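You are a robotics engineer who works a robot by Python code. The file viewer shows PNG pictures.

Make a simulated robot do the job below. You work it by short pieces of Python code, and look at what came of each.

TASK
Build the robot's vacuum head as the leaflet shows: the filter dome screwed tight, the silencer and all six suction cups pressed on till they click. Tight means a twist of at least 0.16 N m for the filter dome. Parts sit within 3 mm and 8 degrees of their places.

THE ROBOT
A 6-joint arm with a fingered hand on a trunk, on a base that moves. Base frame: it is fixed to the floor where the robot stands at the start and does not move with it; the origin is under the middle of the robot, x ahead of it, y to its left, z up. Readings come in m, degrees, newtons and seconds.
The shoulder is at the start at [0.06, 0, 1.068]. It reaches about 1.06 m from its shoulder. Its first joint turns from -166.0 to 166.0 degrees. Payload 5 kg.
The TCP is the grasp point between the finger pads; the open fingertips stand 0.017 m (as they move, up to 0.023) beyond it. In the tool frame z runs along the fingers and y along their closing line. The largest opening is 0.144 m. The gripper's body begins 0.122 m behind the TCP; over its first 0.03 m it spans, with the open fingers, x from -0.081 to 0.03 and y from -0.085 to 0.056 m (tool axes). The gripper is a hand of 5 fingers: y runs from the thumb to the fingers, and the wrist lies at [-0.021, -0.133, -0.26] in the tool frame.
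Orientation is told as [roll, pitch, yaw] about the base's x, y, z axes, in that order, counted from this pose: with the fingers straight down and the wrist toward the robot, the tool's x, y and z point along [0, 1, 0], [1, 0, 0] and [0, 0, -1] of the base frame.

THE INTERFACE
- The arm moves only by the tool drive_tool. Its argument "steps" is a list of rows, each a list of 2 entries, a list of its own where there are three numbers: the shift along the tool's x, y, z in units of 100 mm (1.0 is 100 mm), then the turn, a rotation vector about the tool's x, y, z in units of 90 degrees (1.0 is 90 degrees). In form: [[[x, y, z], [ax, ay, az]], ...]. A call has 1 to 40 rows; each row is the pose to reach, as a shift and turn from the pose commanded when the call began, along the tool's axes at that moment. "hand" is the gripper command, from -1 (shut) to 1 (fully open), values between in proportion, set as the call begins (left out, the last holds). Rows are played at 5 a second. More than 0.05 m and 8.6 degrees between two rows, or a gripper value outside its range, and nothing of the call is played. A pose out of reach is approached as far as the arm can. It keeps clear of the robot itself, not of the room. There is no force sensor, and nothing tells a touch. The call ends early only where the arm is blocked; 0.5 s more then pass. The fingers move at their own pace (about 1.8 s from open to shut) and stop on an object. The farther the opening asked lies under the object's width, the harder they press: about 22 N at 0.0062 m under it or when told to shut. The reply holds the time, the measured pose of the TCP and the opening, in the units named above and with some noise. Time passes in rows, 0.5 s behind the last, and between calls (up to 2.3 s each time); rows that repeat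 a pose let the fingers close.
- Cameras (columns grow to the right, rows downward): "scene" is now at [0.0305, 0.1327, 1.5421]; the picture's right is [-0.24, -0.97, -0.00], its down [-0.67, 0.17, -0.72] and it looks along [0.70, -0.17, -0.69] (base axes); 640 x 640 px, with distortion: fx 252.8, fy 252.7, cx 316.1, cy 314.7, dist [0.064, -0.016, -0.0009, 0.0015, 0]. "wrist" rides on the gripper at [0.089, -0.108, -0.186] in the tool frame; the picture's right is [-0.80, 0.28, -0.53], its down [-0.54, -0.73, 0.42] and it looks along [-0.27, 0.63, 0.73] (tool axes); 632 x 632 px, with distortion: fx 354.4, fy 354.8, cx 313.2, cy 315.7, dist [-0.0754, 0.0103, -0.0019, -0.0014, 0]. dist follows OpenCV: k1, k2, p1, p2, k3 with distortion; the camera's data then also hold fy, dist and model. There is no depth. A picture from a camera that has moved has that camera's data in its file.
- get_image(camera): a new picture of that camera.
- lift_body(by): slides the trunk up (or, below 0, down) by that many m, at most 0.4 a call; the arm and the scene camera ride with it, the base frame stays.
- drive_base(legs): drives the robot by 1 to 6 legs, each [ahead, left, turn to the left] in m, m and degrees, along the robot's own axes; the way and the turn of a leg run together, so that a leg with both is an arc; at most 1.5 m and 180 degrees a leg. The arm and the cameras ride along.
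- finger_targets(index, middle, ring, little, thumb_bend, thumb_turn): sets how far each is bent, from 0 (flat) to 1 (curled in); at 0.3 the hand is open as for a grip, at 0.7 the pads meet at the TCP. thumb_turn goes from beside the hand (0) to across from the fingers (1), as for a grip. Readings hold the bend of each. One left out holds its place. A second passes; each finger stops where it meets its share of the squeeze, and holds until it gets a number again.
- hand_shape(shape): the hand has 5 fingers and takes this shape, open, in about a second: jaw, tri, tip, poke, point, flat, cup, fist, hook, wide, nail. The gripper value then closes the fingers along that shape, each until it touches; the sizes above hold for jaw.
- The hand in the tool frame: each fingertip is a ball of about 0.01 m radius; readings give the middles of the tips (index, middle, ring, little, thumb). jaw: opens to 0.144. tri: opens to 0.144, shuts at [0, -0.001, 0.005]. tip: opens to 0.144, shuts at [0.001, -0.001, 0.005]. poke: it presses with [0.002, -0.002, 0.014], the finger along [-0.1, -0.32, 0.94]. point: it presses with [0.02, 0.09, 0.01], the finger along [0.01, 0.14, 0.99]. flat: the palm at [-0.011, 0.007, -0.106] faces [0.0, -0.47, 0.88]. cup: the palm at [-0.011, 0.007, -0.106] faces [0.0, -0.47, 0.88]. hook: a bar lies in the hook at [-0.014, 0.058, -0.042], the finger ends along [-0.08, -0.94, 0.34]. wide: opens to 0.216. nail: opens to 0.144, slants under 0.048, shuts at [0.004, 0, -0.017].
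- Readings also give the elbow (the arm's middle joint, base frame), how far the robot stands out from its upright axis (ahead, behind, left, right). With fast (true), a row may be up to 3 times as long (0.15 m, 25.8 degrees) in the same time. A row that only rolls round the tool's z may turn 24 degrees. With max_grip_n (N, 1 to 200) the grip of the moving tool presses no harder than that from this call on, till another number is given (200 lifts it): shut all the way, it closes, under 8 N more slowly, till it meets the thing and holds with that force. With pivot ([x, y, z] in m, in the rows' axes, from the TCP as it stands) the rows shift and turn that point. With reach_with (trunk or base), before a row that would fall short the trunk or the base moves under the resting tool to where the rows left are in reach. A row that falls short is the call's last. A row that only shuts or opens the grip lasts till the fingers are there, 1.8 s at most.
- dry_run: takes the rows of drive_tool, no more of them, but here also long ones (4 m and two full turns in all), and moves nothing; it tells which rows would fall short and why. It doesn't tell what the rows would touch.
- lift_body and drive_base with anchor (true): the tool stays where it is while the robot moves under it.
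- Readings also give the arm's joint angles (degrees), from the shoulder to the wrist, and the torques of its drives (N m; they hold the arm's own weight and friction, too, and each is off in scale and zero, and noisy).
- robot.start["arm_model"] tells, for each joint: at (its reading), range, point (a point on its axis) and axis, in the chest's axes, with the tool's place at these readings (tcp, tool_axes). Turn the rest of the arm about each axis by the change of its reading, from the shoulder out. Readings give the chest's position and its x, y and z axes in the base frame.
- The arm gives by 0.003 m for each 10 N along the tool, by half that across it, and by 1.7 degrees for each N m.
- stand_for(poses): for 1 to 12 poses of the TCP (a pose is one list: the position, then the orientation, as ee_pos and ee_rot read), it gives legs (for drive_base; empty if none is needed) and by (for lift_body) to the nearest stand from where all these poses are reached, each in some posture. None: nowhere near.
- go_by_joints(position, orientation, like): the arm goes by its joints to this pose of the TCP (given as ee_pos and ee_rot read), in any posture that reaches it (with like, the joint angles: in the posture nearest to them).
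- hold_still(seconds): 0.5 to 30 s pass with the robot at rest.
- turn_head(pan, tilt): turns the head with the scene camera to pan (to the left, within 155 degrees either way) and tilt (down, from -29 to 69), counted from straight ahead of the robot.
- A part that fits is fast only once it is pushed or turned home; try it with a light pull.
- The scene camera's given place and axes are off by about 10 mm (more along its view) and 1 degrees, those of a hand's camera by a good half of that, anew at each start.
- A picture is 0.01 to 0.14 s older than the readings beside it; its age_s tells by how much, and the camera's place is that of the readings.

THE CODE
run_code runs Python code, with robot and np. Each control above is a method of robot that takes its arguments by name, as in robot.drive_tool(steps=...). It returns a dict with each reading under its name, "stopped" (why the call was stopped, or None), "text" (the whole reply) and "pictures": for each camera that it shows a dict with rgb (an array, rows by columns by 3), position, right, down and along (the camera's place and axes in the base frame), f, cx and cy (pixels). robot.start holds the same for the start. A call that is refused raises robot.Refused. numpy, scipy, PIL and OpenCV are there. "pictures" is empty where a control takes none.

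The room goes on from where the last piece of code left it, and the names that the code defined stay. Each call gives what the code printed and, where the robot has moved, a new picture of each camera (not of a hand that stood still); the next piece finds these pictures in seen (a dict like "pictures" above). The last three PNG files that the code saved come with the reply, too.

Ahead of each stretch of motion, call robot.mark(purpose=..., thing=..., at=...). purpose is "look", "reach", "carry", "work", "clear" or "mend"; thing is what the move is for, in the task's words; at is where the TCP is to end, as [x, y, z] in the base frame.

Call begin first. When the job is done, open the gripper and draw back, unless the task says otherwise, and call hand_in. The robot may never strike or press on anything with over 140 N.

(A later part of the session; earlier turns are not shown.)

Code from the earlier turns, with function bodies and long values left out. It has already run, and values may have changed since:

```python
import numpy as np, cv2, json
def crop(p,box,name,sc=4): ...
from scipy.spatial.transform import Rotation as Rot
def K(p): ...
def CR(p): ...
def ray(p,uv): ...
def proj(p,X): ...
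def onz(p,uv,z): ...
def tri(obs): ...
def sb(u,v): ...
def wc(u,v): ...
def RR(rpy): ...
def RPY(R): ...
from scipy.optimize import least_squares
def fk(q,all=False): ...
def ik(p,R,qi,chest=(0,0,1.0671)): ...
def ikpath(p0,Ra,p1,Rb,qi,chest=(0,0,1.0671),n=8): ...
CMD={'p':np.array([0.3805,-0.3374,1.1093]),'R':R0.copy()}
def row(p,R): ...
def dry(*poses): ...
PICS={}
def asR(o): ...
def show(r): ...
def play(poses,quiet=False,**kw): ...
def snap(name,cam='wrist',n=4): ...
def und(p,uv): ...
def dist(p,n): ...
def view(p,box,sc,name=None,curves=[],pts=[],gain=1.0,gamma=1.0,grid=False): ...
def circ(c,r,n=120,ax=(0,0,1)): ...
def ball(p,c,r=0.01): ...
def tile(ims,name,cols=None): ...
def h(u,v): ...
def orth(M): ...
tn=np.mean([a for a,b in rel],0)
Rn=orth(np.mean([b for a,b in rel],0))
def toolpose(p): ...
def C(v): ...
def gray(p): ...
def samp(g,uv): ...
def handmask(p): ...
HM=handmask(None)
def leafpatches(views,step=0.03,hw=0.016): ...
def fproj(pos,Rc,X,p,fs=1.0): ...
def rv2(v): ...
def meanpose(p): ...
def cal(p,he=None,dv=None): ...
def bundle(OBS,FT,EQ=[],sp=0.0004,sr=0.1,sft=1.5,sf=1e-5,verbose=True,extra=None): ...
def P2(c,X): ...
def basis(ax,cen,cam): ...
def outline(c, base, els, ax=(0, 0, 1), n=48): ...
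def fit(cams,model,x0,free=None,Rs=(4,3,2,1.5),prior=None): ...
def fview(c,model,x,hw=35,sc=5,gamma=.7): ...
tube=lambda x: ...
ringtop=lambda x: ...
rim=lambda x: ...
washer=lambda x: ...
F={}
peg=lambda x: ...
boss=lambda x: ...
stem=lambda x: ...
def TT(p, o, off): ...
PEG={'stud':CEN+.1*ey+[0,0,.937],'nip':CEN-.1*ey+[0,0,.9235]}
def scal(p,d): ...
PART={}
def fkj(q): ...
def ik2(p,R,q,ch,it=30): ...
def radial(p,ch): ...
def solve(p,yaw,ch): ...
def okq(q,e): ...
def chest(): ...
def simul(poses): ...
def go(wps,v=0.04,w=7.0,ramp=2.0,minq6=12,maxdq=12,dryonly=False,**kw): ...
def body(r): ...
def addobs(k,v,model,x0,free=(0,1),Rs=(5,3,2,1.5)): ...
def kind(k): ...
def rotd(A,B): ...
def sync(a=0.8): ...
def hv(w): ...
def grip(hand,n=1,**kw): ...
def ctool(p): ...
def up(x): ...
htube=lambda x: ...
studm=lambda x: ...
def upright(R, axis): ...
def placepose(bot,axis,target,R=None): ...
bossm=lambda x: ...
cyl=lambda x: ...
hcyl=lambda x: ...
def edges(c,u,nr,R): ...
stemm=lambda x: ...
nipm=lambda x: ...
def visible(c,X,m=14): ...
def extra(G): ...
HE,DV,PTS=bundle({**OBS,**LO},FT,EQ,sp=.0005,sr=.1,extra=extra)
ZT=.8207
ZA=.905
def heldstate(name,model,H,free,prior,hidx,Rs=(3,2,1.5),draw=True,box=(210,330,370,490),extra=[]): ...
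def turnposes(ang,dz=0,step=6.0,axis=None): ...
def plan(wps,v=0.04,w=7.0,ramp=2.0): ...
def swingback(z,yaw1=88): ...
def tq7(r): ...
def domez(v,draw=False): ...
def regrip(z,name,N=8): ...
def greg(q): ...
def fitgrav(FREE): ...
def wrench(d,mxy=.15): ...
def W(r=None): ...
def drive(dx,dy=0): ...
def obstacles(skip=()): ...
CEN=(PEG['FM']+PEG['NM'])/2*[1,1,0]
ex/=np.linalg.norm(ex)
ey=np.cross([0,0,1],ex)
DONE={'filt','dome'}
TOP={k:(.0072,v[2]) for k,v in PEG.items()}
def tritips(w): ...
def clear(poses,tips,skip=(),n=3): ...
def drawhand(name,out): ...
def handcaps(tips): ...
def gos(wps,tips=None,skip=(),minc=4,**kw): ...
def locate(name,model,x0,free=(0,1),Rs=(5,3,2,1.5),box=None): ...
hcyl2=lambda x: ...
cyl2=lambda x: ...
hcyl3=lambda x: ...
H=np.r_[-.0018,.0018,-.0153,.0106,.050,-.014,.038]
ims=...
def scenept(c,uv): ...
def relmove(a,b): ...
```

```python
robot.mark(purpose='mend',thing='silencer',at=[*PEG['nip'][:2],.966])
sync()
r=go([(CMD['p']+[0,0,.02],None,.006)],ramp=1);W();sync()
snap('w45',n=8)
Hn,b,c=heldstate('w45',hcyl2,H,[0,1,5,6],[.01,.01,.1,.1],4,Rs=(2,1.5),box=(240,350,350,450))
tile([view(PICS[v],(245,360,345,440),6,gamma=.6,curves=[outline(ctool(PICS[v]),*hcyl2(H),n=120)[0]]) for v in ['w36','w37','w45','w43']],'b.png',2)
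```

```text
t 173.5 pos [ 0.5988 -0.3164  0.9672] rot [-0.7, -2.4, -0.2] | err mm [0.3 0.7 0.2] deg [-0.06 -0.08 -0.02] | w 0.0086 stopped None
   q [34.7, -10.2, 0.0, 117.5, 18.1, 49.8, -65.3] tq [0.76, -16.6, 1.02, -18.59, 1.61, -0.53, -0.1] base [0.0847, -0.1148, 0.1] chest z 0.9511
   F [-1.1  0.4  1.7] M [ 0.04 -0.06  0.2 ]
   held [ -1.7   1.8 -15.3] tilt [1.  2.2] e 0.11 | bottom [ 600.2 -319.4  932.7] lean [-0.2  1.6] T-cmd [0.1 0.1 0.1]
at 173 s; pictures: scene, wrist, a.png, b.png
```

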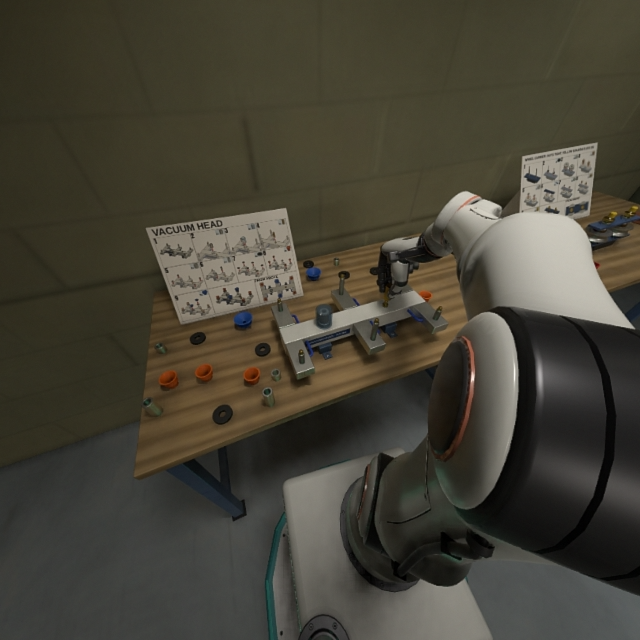

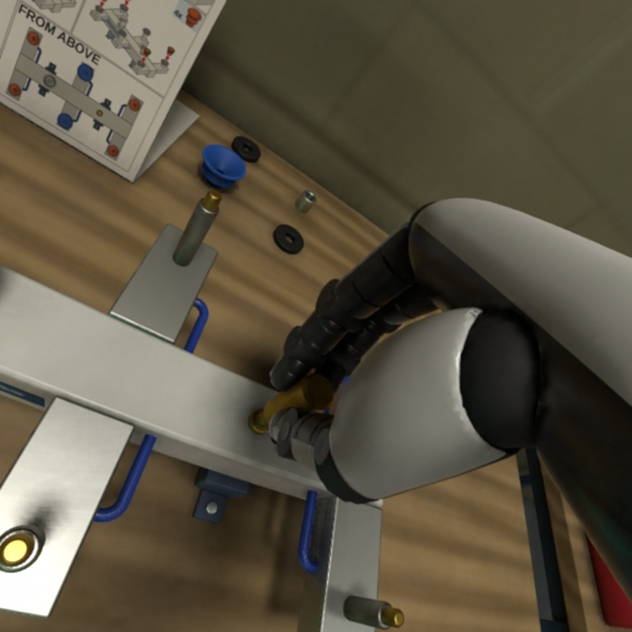

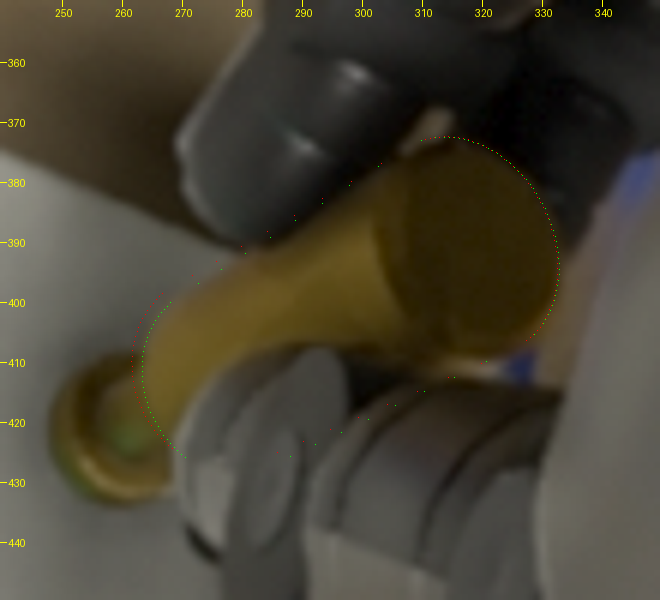

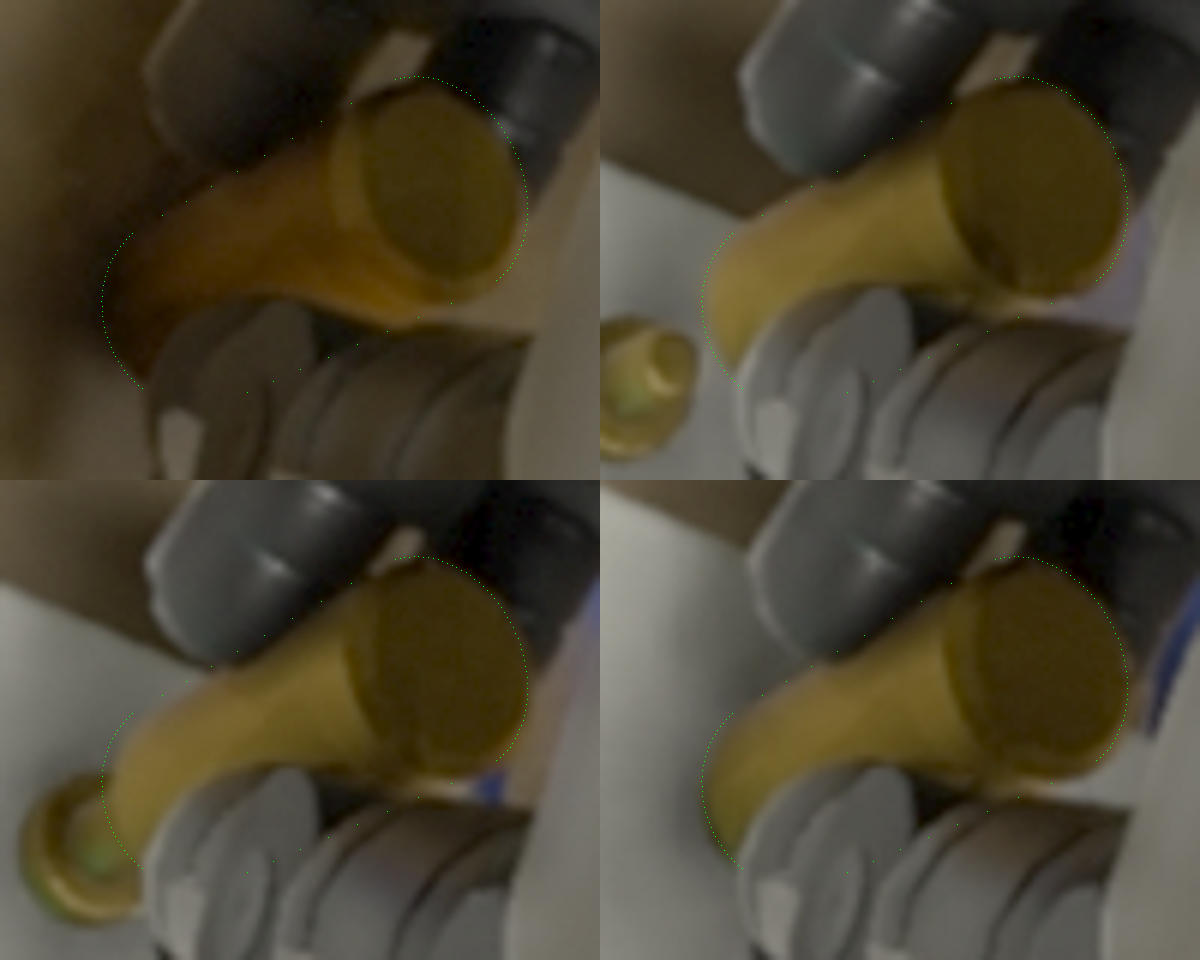

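```python
H=Hn.copy();b_=H[:3]-up(H)*.05;H[5]=.008;H[:3]=b_+up(H)*.05;bot=b_
pp,R=placepose(bot,up(H),np.r_[.5993,-.3188,.9125]);print(pp,RPY(R))
r=go([(pp+[0,0,.015],R,.004),(pp,R,.003)],ramp=1);W();snap('w46');print(relmove('w41','w46'))
r=go([(CMD['p']+[-.001,0,-.013],None,.002)],ramp=1,hand=-1,max_grip_n=30);W()
Hn,b,c=heldstate('w47',hcyl2,H,[0,1,2,5,6],[.01,.01,.002,.1,.1],4,Rs=(3,2,1.5));print(relmove('w41','w47'),r['fingertips'])
```

```text
[ 0.5981 -0.3165  0.9472] [ 0.4584 -2.2406 -0.241 ]
t 175.5 pos [ 0.5989 -0.3165  0.9486] rot [0.3, -2.2, -0.1] | err mm [ 0.8 -0.   1.4] deg [-0.16  0.04  0.13] | w 0.0087 stopped None
   q [35.1, -9.0, 0.0, 119.1, 21.0, 48.1, -67.3] tq [0.82, -16.77, 1.49, -17.63, 1.61, -0.59, -0.11] base [0.0847, -0.1148, 0.1] chest z 0.951
   F [-0.4  0.1  0.3] M [ 0.   -0.11  0.13]
(array([-0.12, -0.08,  3.34]), array([1.04, 0.37, 0.1 ]), 240, 0.14)
t 177.4 pos [ 0.5979 -0.3164  0.9448] rot [0.2, -2.7, -0.1] | err mm [ 0.8  0.1 10.6] deg [-0.26 -0.46  0.13] | w 0.0098 stopped None
   q [35.2, -9.0, 0.0, 119.9, 22.2, 47.0, -68.0] tq [1.94, -7.12, 1.19, -9.08, -0.57, -0.72, -0.36] base [0.0847, -0.1148, 0.1] chest z 0.952
   F [ -0.3  -2.5 -18.4] M [ 0.   -0.03 -0.01]
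   held [ -3.    3.2 -15.4] tilt [-0.1  5.2] e 0.25 | bottom [ 598.2 -319.1  910.1] lean [ 2.5 -0.3] T-cmd [ 0.8  0.2 10.4]
(array([-0.47,  0.47, -0.32]), array([ 0.95, -0.04,  0.01]), 241, 0.16) [[0.012, 0.0113, 0.006], [-0.013, 0.0165, 0.0048], [-0.0353, -0.0059, -0.0931], [-0.0518, -0.0079, -0.0999], [-0.0003, -0.0171, 0.0042]]
at 177 s; pictures: scene, wrist, a.png
```

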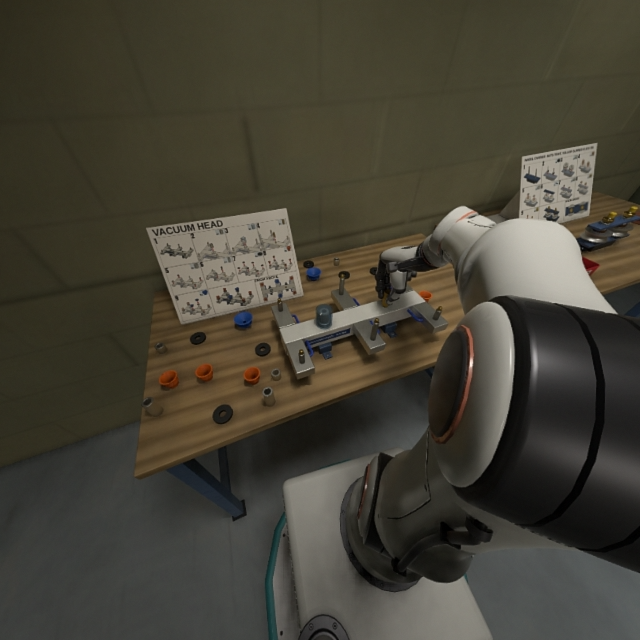

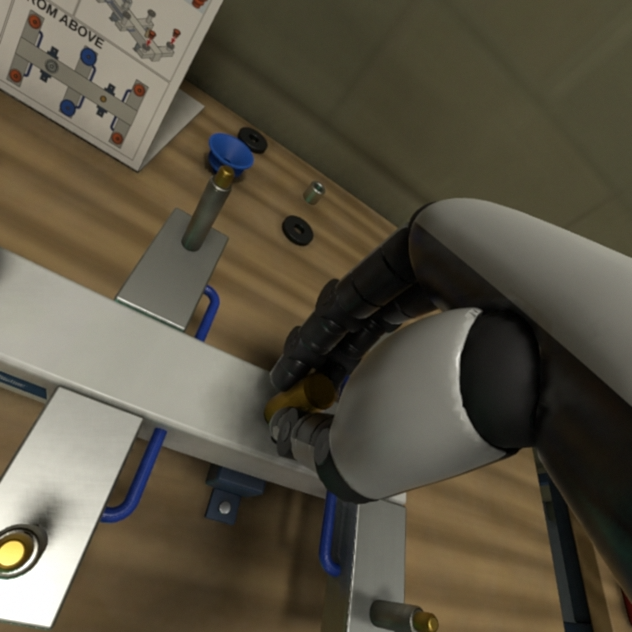

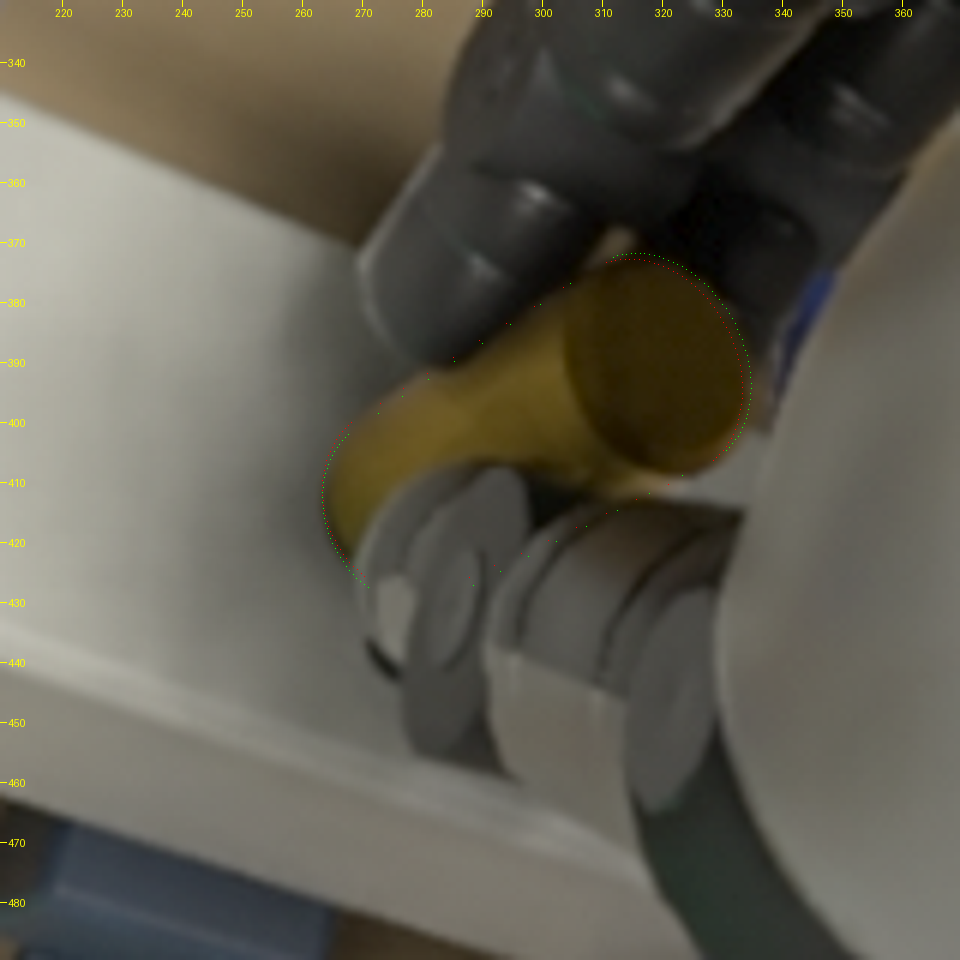

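```python
r=go([(CMD['p']+[0,0.0005,-.006],None,.002)],ramp=1);W()
Hn,b,c=heldstate('w48',hcyl2,H,[0,1,2,5,6],[.01,.01,.002,.1,.1],4,Rs=(3,2,1.5));print(relmove('w47','w48'),r['fingertips'])
```

```text
t 178.5 pos [ 0.5981 -0.317   0.9419] rot [0.1, -2.8, -0.2] | err mm [ 1.  -1.  13.7] deg [-0.36 -0.56  0.03] | w 0.0113 stopped None
   q [35.1, -9.0, 0.0, 120.4, 23.0, 46.2, -68.5] tq [2.38, -5.1, 1.53, -6.07, -1.3, -0.95, -0.51] base [0.0847, -0.1148, 0.1] chest z 0.952
   F [ -0.7  -3.5 -23.9] M [-0.08 -0.07 -0.06]
   held [ -3.3   3.1 -15.1] tilt [1.6 2.1] e 0.09 | bottom [ 601.2 -321.   906.5] lean [-0.8  1.5] T-cmd [ 1.1 -0.3 13. ]
(array([ 0.2 ,  0.69, -2.88]), array([-0.15, -0.2 ,  0.07]), 241, 0.11) [[0.012, 0.0097, 0.0048], [-0.013, 0.0165, 0.0048], [-0.0353, -0.0059, -0.0931], [-0.0518, -0.0079, -0.0999], [0.0017, -0.0158, 0.0032]]
at 178 s; pictures: scene, wrist, a.png
```

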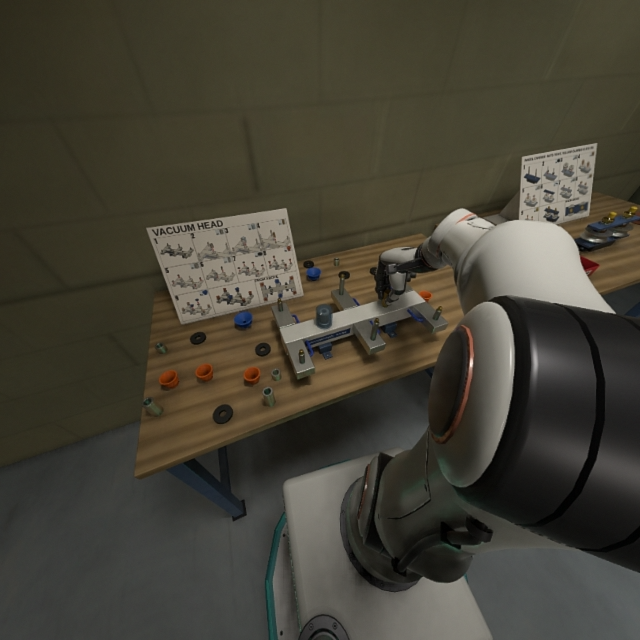

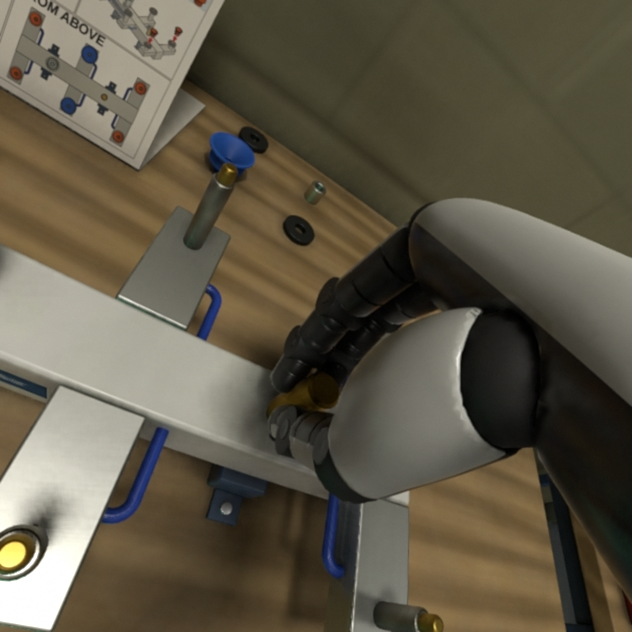

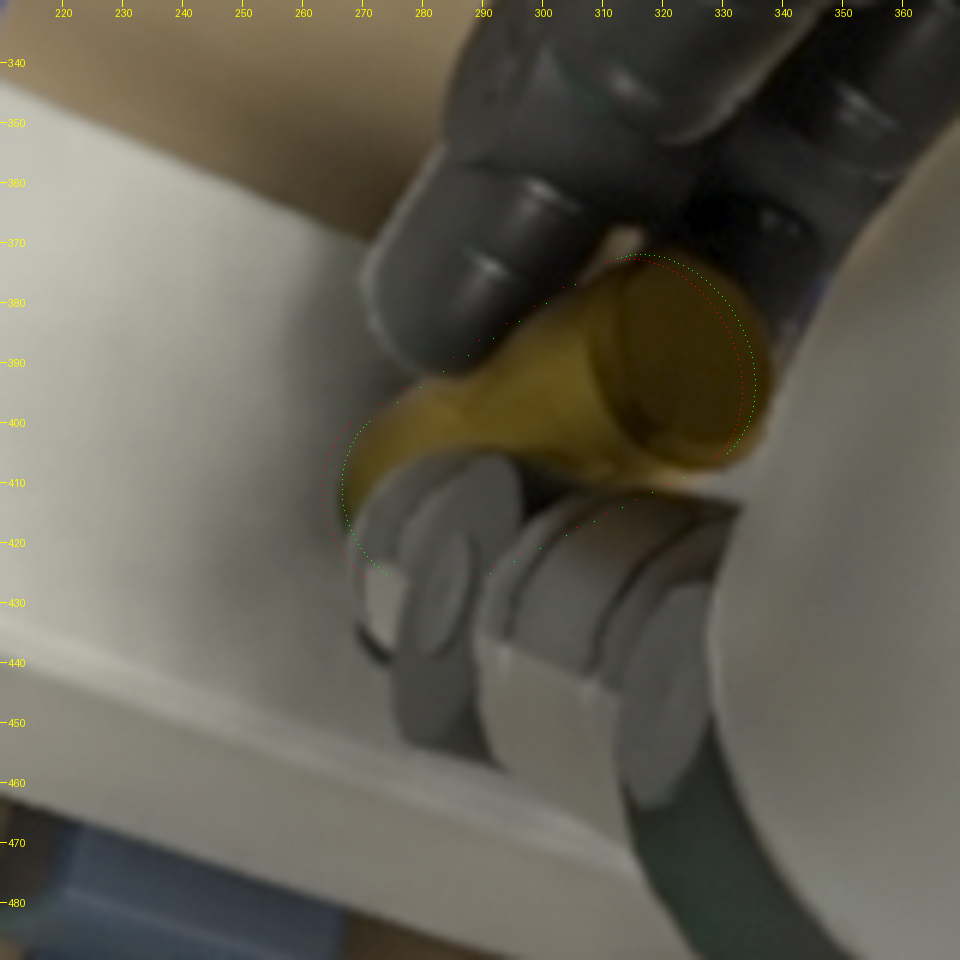

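```python
def relcam(a,b):
    d,r_,_,_=relmove(a,b);ca=C(a);T=ca['T']+d*1e-3;R=rv2(np.radians(r_))@ca['TR'];t,R_=meanpose(PICS[b])
    DV[b]=np.r_[T-t,Rot.from_matrix(R@R_.T).as_rotvec()];return C(b)
ims=[]
for v in ['w40','w43','w47','w48']:
    c=relcam('w41',v);m=P2(c,[.5993,-.3188,.935])[0]
    ims.append(view(c,(m[0]-45,m[1]-40,m[0]+45,m[1]+40),7,gamma=.55,curves=[outline(c,*cyl2([.5993,-.3188,.9605,.0106,.05]),n=120)[0],(P2(c,circ([.5993,-.3188,.9605],.0095)),'red')]))
tile(ims,'a.png',2)
```

```text
at 178 s; pictures: a.png
```

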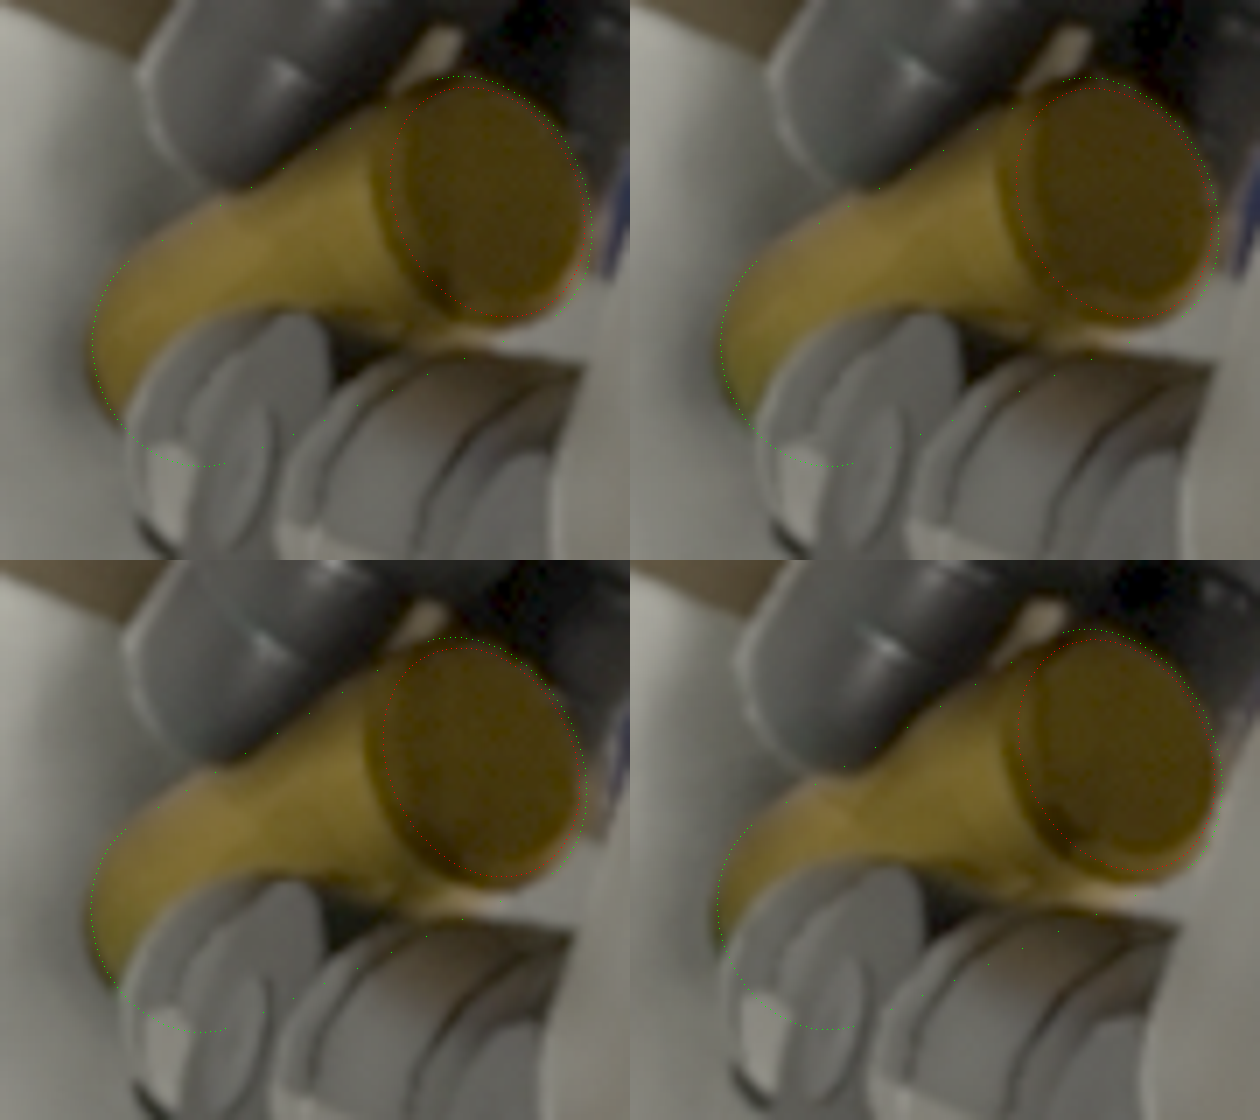

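```python
robot.mark(purpose='work',thing='silencer',at=[*PEG['nip'][:2],.95])
r=go([(CMD['p']+[0.0005,0,.0125],None,.004)],ramp=1);W();snap('w49');print(relmove('w48','w49'))
r=play([(CMD['p'].copy(),CMD['R'].copy())]+plan([(CMD['p']+[0,0,.007],None,.002)],ramp=1),hand=-1,max_grip_n=2);W();snap('w50');print(relmove('w48','w50'),r['fingertips'])
ims=[]
for v in ['w49','w50']:
    c=relcam('w41',v);m=P2(c,[.5993,-.3188,.935])[0]
    ims.append(view(c,(m[0]-45,m[1]-40,m[0]+45,m[1]+40),7,gamma=.55,curves=[outline(c,*cyl2([.5993,-.3188,.9605,.0106,.05]),n=120)[0],(P2(c,circ([.5993,-.3188,.9605],.0095)),'red')]))
tile(ims,'a.png',2)
```

```text
t 179.5 pos [ 0.5975 -0.3142  0.9412] rot [0.2, -2.5, -0.3] | err mm [-0.1  1.8  0.5] deg [-0.26 -0.26 -0.07] | w 0.011 stopped None
   q [35.1, -9.1, 0.0, 120.0, 22.0, 47.1, -67.9] tq [2.23, -15.44, 1.56, -17.22, 0.64, -0.51, -0.07] base [0.0847, -0.1148, 0.1] chest z 0.9509
   F [-4.5 -1.5  0.1] M [ 0.02  0.05 -0.05]
(array([0.3 , 0.06, 0.2 ]), array([0.22, 0.46, 0.1 ]), 251, 0.15)
t 181.2 pos [ 0.5985 -0.3154  0.9464] rot [0.3, -2.2, -0.2] | err mm [ 0.9  0.6 -1.3] deg [-0.16  0.04  0.03] | w 0.0088 stopped None
   q [35.1, -9.1, 0.0, 119.3, 21.1, 48.0, -67.3] tq [2.21, -17.84, 1.01, -20.66, 1.28, -1.12, -0.03] base [0.0847, -0.1147, 0.1] chest z 0.9511
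   F [-2.  -2.5  5. ] M [ 0.02  0.05 -0.03]
(array([ 0.27, -0.04,  5.12]), array([0.33, 0.65, 0.11]), 252, 0.16) [[0.0126, 0.0105, 0.0064], [-0.0136, 0.0184, 0.0063], [-0.0354, -0.0084, -0.086], [-0.0508, -0.0109, -0.0941], [0.0027, -0.0176, 0.0035]]
at 181 s; pictures: scene, wrist, a.png
```

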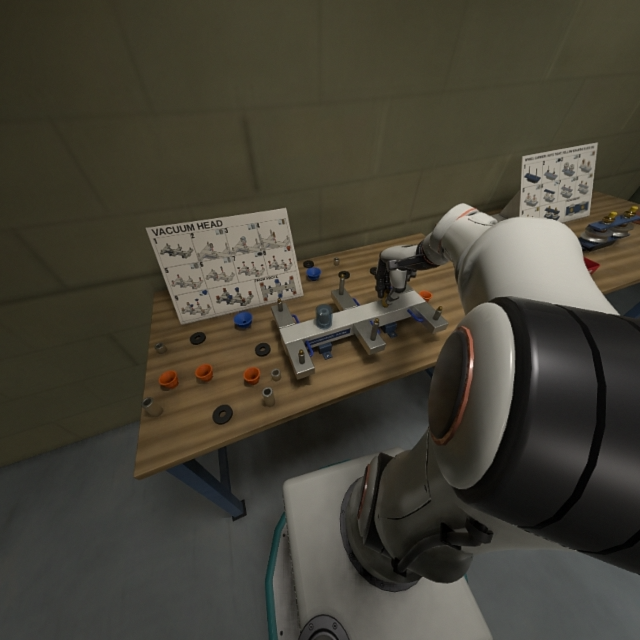

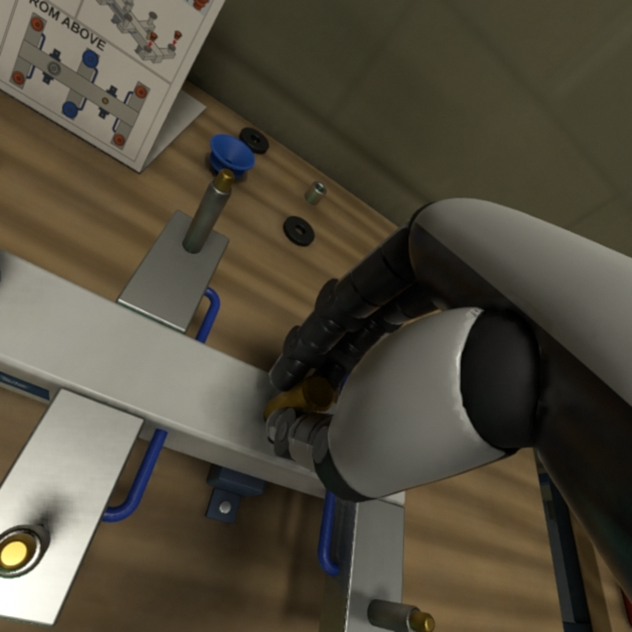

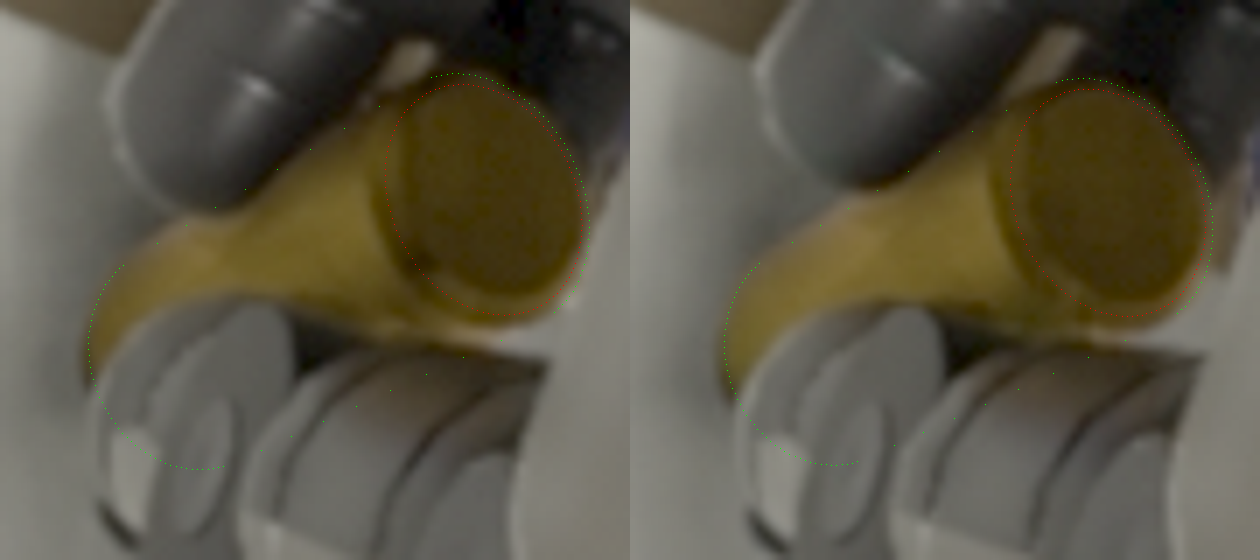

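```python
TOP['nip']=(.0106,.9605)
def yawtable(k,z,w,yaws=range(-80,81,10),xy=None,ch=None,skip=None):
    xy=PART[k][:2] if xy is None else xy;out=[]
    for yw in yaws:
        q,e=solve(np.r_[xy,z],yw,chest() if ch is None else ch)
        if okq(q,e):
            cl=clear([(np.r_[xy,zz],(0,0,yw)) for zz in (z,z+.02,z+.05)],tritips(w),skip=[k] if skip is None else skip,n=1);out.append(f'{yw}:{cl[0][1]}{cl[0][0]}{cl[0][2]}')
    print(k,' '.join(out))
yawtable('ss4',.84,.04);yawtable('ss3',.84,.04)
for k in ['FR','NR','FL']: yawtable(k,.925,.04,xy=PEG[k][:2],skip=[k,'arm'])
```

```text
ss4 -80:-6arm6 -70:0arm4 -60:2arm4 -50:-4arm10 -40:-10arm10 -30:-15arm10 -20:-19arm10 -10:-20arm10 0:-20arm10 10:-20arm10 20:-15arm10 30:-8arm10 40:0arm10 50:7arm10 60:14arm10
ss3 -60:45w28 -50:40w28 -40:35w28 -30:31w28 -20:27w28 -10:25w28 0:23w28 10:23w28 20:25w28
FR -80:3arm0 -70:3arm0 -60:3arm8 -50:3arm0 -40:3arm0 -30:3arm2 -20:3arm2 -10:3arm2 0:3arm2 10:3arm0 20:3arm0 30:3arm8 40:3arm0 50:3arm2 60:3arm2 70:3arm2 80:3arm2
NR -80:3arm0 -70:3arm0 -60:3arm0 -50:3arm0 -40:3arm0 -30:3arm2 -20:3arm2 -10:3arm2 0:3arm2 10:3arm2 20:3arm0 30:3arm0 40:3arm0 50:3arm2 60:3arm2 70:3arm8
FL -80:3arm0 -70:3arm0 -60:3arm8 -50:3arm0 -40:3arm0 -30:3arm2 -20:3arm2 -10:3arm2 0:3arm2 10:3arm0 20:3arm0 30:3arm8 40:3arm0 50:3arm2 60:3arm2 70:3arm2 80:3arm2
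at 181 s; pictures: none, as the robot has not moved
```

```python
robot.mark(purpose='clear',thing='silencer',at=[*PEG['nip'][:2],1.0])
r=grip(hv(.04),max_grip_n=8);sync()
xy=PART['ss4'][:2]
robot.mark(purpose='reach',thing='short spacer',at=[*xy,.84])
r=gos([(CMD['p']+[0,0,.03],None,.015),(np.r_[CMD['p'][:2],1.0],(0,0,5)),(np.r_[xy+[-.005,0],.995],(0,0,55)),(np.r_[xy,.93],(0,0,60),.03),(np.r_[xy,.885],None,.015)],skip=['nip']);sync()
SS=[.0122,.0081,.0235]
x,c=locate('w51',tube,np.r_[PART['ss4'],SS])
```

```text
t 182.8 pos [ 0.5988 -0.3166  0.948 ] rot [0.2, -2.2, -0.2] | err mm [ 1.2 -0.6  0.3] deg [-0.26  0.04  0.03] | w 0.0404 stopped None
   q [35.1, -9.2, 0.0, 119.2, 21.0, 48.1, -67.3] tq [0.92, -16.12, 1.1, -17.69, 1.52, -0.53, 0.02] base [0.0847, -0.1148, 0.1] chest z 0.9512
   tips [[0.0119, 0.0302, 0.0051], [-0.0131, 0.0295, 0.0059], [-0.0007, -0.0322, 0.0044]]
   clear [('arm', 23, 8), ('beam', 28, 8), ('ss4', 29, 2)]
rows 18 min [  35.   -9.    0.    2.  -18.   48. -139.] max [ 38.  83.   0. 119.  21. 145. -67.] dq [ 0.8 17.6  0.  29.6  9.9 19.   8.2] E 0.1347
Traceback (most recent call last):
  File "code80", line 6, in <module>
    r=gos([(CMD['p']+[0,0,.03],None,.015),(np.r_[CMD['p'][:2],1.0],(0,0,5)),(np.r_[xy+[-.005,0],.995],(0,0,55)),(np.r_[xy,.93],(0,0,60),.03),(np.r_[xy,.885],None,.015)],skip=['nip']);sync()
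  File "code61", line 9, in gos
    return go(wps,**kw)
  File "code21", line 13, in go
    if not dryonly: raise RuntimeError('plan check')
                    ^^^^^^^^^^^^^^^^^^^^^^^^^^^^^^^^
RuntimeError: plan check
at 183 s; pictures: scene, wrist
```

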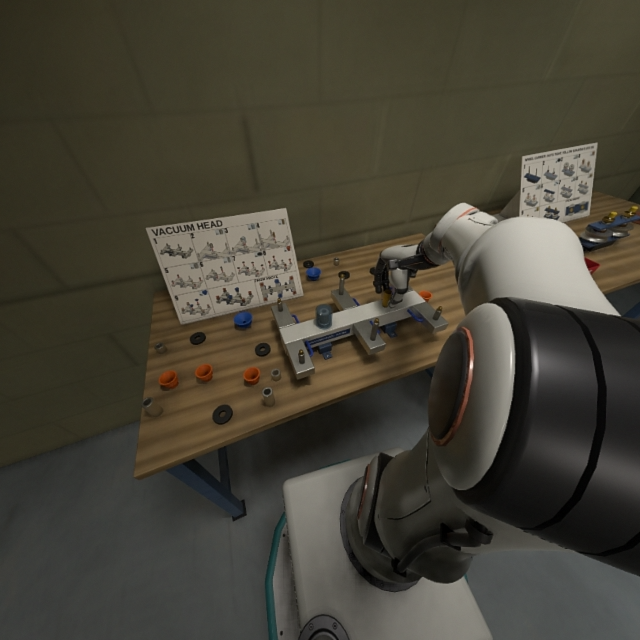

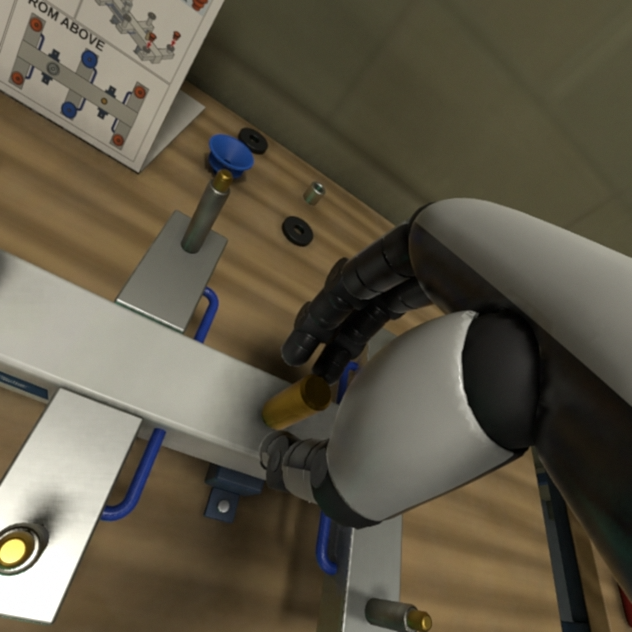

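```python
for z in (.99,.96,.93,.9,.87,.84):
    print(z,[(yw,int(solve(np.r_[xy,z],yw,chest())[0][3]),clear([(np.r_[xy,z],(0,0,yw))],tritips(.04),skip=['ss4'],n=1)[0][1]) for yw in (20,30,40,45,50,55,60,65)])
```

```text
0.99 [(20, 57, 45), (30, 49, 49), (40, 37, 53), (45, 28, 55), (50, 2, 58), (55, 18, 60), (60, 18, 62), (65, 19, 65)]
0.96 [(20, 62, 33), (30, 54, 37), (40, 44, 42), (45, 37, 44), (50, 28, 46), (55, 8, 47), (60, 19, 49), (65, 19, 50)]
0.93 [(20, 65, 13), (30, 58, 15), (40, 49, 19), (45, 43, 21), (50, 37, 23), (55, 27, 25), (60, 2, 28), (65, 20, 30)]
0.9 [(20, 69, -1), (30, 62, 5), (40, 53, 11), (45, 48, 14), (50, 42, 17), (55, 35, 20), (60, 25, 23), (65, 20, 26)]
0.87 [(20, 71, -6), (30, 64, 1), (40, 56, 9), (45, 52, 13), (50, 46, 16), (55, 40, 20), (60, 32, 22), (65, 20, 25)]
0.84 [(20, 73, -15), (30, 67, -8), (40, 59, 0), (45, 54, 4), (50, 49, 7), (55, 44, 11), (60, 37, 14), (65, 28, 18)]
at 183 s; pictures: none, as the robot has not moved
```

```python
r=gos([(CMD['p']+[0,0,.03],None,.015),(np.r_[CMD['p'][:2],1.0],(0,0,5)),(np.r_[xy+[-.005,0],.995],(0,0,28)),(np.r_[xy,.93],(0,0,41),.025),(np.r_[xy,.885],(0,0,50),.015)],skip=['nip']);sync()
SS=[.0122,.0081,.0235]
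x,c=locate('w51',tube,np.r_[PART['ss4'],SS])
```

```text
clear [('arm', 14, 8), ('beam', 28, 8), ('ss4', 29, 2)]
rows 16 min [  35.   -9.    0.   45.    6.   48. -122.] max [ 37.  51.   0. 119.  21. 101. -67.] dq [ 0.8  8.7  0.  12.5  2.5  7.   5.9] E 0.0
Traceback (most recent call last):
  File "code82", line 2, in <module>
    r=gos([(CMD['p']+[0,0,.03],None,.015),(np.r_[CMD['p'][:2],1.0],(0,0,5)),(np.r_[xy+[-.005,0],.995],(0,0,28)),(np.r_[xy,.93],(0,0,41),.025),(np.r_[xy,.885],(0,0,50),.015)],skip=['nip']);sync()
  File "code61", line 9, in gos
    return go(wps,**kw)
  File "code21", line 13, in go
    if not dryonly: raise RuntimeError('plan check')
                    ^^^^^^^^^^^^^^^^^^^^^^^^^^^^^^^^
RuntimeError: plan check
at 183 s; pictures: none, as the robot has not moved
```

```python
r=gos([(CMD['p']+[0,0,.03],None,.015),(np.r_[CMD['p'][:2],1.0],(0,0,5)),(np.r_[xy+[-.005,0],.995],(0,0,28)),(np.r_[xy,.93],(0,0,41),.025),(np.r_[xy,.885],(0,0,50),.015)],skip=['nip'],v=.03);sync()
SS=[.0122,.0081,.0235]
x,c=locate('w51',tube,np.r_[PART['ss4'],SS])
```

```text
clear [('arm', 14, 8), ('beam', 28, 8), ('ss4', 29, 2)]
t 186.9 pos [ 0.7852 -0.4212  0.8836] rot [0.0, 0.2, 50.2] | err mm [ 0.6  0.4 -1.4] deg [-0.15  0.13  0.2 ] | w 0.0396 stopped None
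   q [36.1, 50.2, 0.0, 45.6, 6.3, 100.1, -121.4] tq [1.28, -35.63, 1.28, -16.26, 2.27, 1.33, 0.07] base [0.0847, -0.1148, 0.1] chest z 0.9509
   found [ 787.1 -422.1  844. ] moved [ 2.5 -0.5  0. ] e 0.2 tool [-2.7  0.8 39.7]
at 187 s; pictures: scene, wrist, a.png
```

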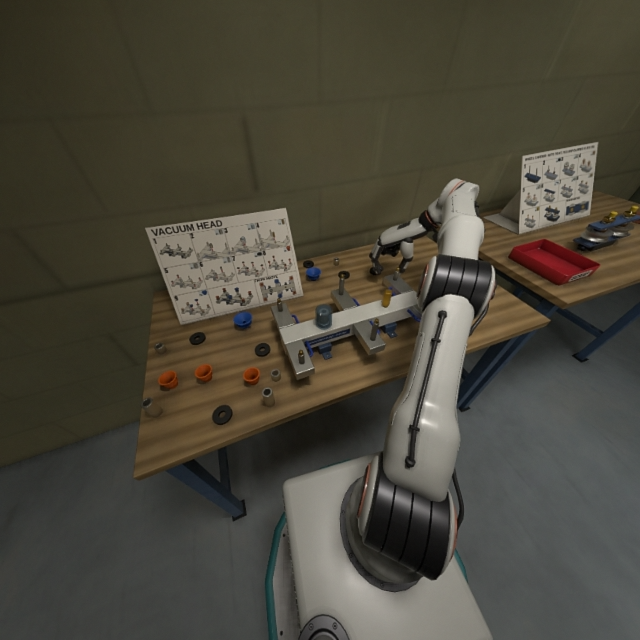

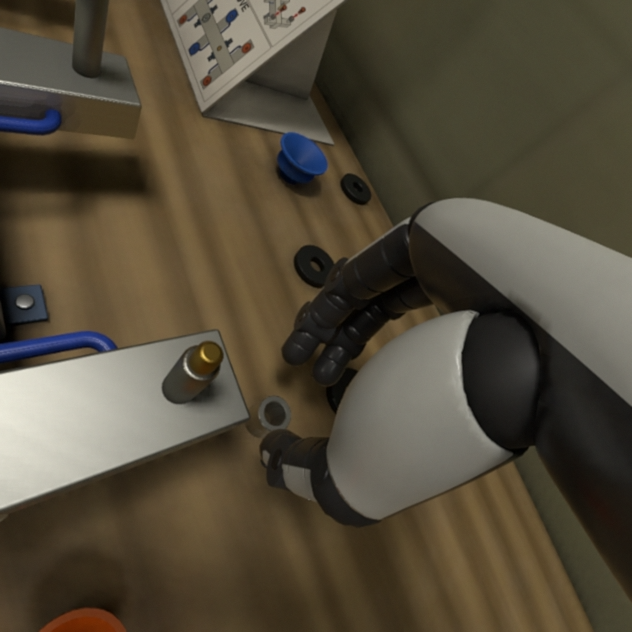

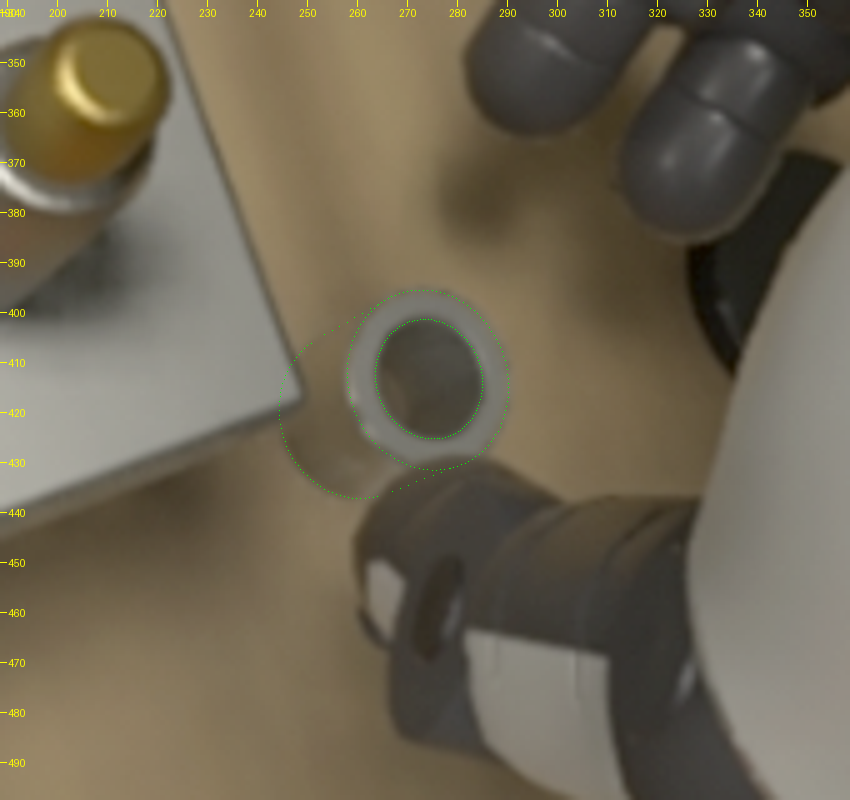

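```python
def take(k,x,yaw,zc,N=8,off=(-.0003,.0005),name=None,model=tube,v=.011):
    PART[k]=x[:3].copy();g=TT([*x[:2],zc],(0,0,yaw),[*off,.005])
    r=gos([(g,(0,0,yaw),v)],skip=[k],minc=3);w=W();sync()
    if np.linalg.norm(w[:3])>4: raise RuntimeError('touch')
    r=grip(-1,max_grip_n=N);W()
    x2,c=locate(name,model,x,Rs=(3,2,1.5));DONE.add(k);return x2,c
x2,c=take('ss4',x,57,.8345,name='w52')
```

```text
clear [('arm', 14, 10), ('w3', 28, 2), ('FR', 36, 10)]
t 189.3 pos [ 0.7877 -0.4214  0.8401] rot [0.1, -0.1, 57.1] | err mm [1.2 1.  0.6] deg [0.14 0.03 0.1 ] | w 0.0396 stopped None
   q [35.9, 55.6, 0.0, 42.2, 4.9, 103.3, -129.4] tq [-0.07, -37.79, 0.99, -16.46, 2.4, 1.51, -0.02] base [0.0847, -0.1148, 0.1] chest z 0.9509
   F [0.  0.5 1. ] M [-0.18  0.07  0.08]
t 190.8 pos [ 0.7879 -0.4216  0.8402] rot [0.1, -0.1, 57.1] | err mm [1.8 0.  0.3] deg [ 0.01 -0.03  0.06] | w 0.0161 stopped None
   q [35.9, 55.7, 0.0, 42.1, 4.8, 103.3, -129.4] tq [1.02, -37.5, 1.23, -15.8, 2.42, 1.5, 0.02] base [0.0847, -0.1148, 0.1] chest z 0.9508
   tips [[0.012, 0.0202, 0.0064], [-0.0125, 0.0167, 0.0061], [0.0017, -0.0186, 0.0037]]
   F [-0.6 -0.1  0.5] M [-0.01 -0.06 -0.02]
   found [ 787.7 -419.9  844. ] moved [0.6 2.2 0. ] e 0.17 tool [-0.3  2.3 -3.9]
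at 191 s; pictures: scene, wrist, a.png
```

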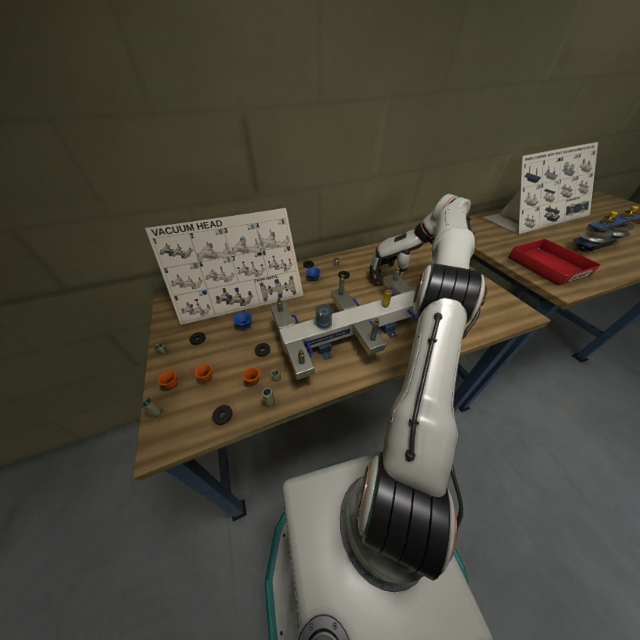

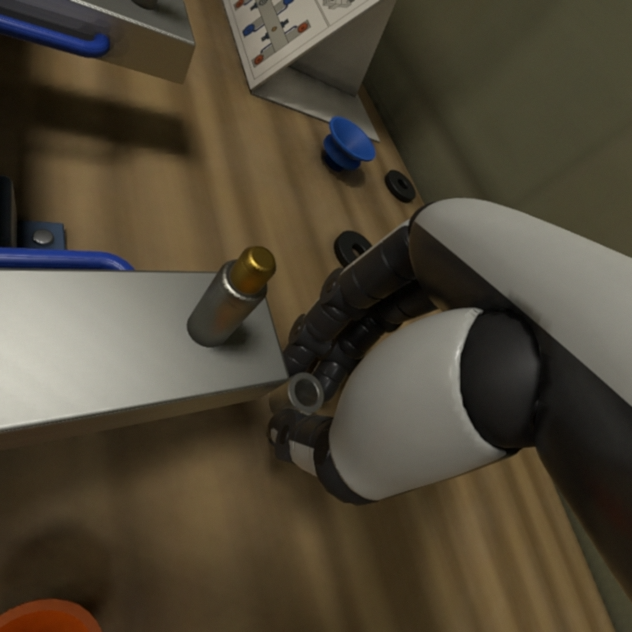

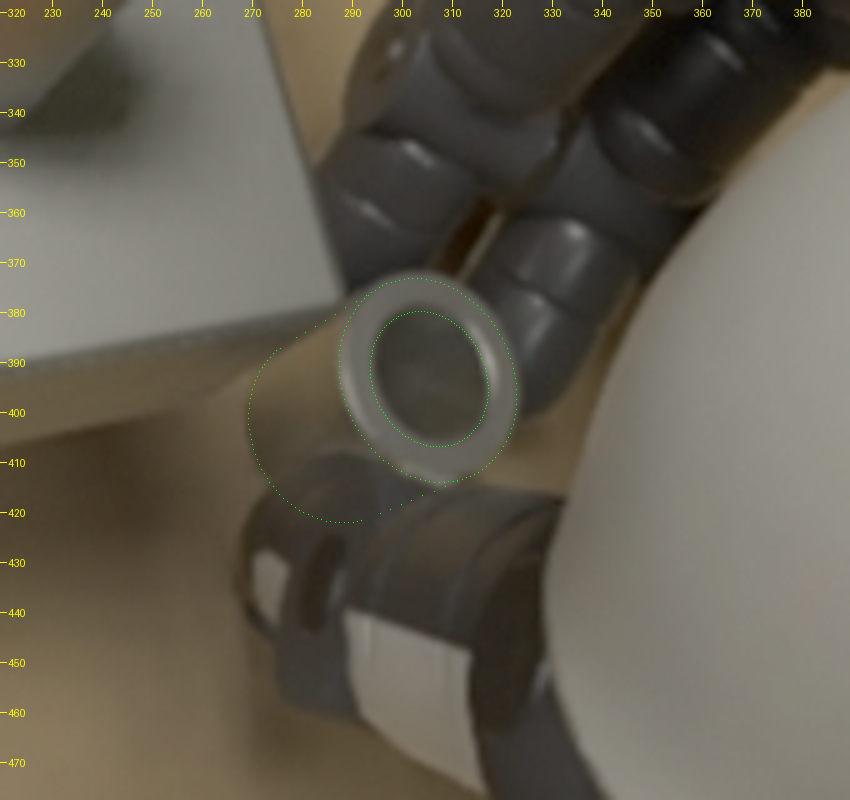

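```python
htube2=lambda x:(x[:3],[('c',0,x[3]),('c',0,x[4]),('s',0,-x[5],x[3],(-1,)),('c',-x[5],x[3],-80,30)],up(x))
stemv=lambda x:(x[:3],[('s',-.016,-x[3]+.002,.0071),('c',-x[3],.0071,-70,70)])
def hovercheck(name,H0,pk,model=htube2,hidx=5,free=[0,1,6,7],prior=[.01,.01,.06,.06],pm=None,px=None):
    pm=pm or stemv;px=np.r_[PEG[pk],PEG[pk][2]-ZA-.0005] if px is None else px
    p=snap(name,n=6);c=C(name);ct=ctool(p)
    H,e=fit([ct],model,H0,free=free,prior=prior,Rs=(4,3,2,1.5));hh=H[hidx] if isinstance(hidx,int) else hidx
    xp,e2=fit([c],pm,px,free=[0,1],Rs=(3,2,1.5),prior=[.002,.002]);bot=H[:3]-up(H)*hh
    print('   held',(H[:3]*1e3).round(1),'tilt',np.degrees(H[-2:]).round(1),'bot',(bot*1e3).round(1),'e',round(e,2),'| peg off',((xp[:2]-PEG[pk][:2])*1e3).round(1),'e',round(e2,2))
    view(c,(195,335,365,485),6,'a.png',curves=[outline(ct,*model(H),n=120)[0],(outline(c,*pm(xp),n=120)[0],'red')],gamma=.7,grid=True)
    return H,bot,xp
H0=np.r_[c['TR'].T@(x2[:3]-c['T']),SS,0,0]
robot.mark(purpose='carry',thing='short spacer',at=[*PEG['FR'][:2],.925])
r=gos([(np.r_[CMD['p'][:2],.885],(0,0,50),.015),(np.r_[CMD['p'][:2],.935],(0,0,41),.025),(np.r_[CMD['p'][:2]+[-.01,0],.995],(0,0,25),.025),(np.r_[PEG['FR'][:2],.998],(0,0,10),.025)]);sync()
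H,bot,xp=hovercheck('w53',H0,'FR')
```

```text
clear [('arm', 12, 10), ('FR', 32, 8), ('w3', 34, 2)]
t 193.9 pos [ 0.7103 -0.4055  0.9991] rot [0.1, -0.3, 10.2] | err mm [-0.5  1.2  1.1] deg [ 0.15 -0.28  0.2 ] | w 0.0142 stopped None
   q [37.1, 16.6, 0.0, 81.6, 12.6, 68.8, -77.2] tq [-0.06, -26.88, 1.16, -18.94, 1.81, -0.07, -0.04] base [0.0847, -0.1148, 0.1] chest z 0.9508
   held [-0.1  2.7 -3.9] tilt [-3.1  0.4] bot [ 1.1  2.6 19.6] e 0.29 | peg off [-1.2 -0.1] e 0.17
at 194 s; pictures: scene, wrist, a.png
```

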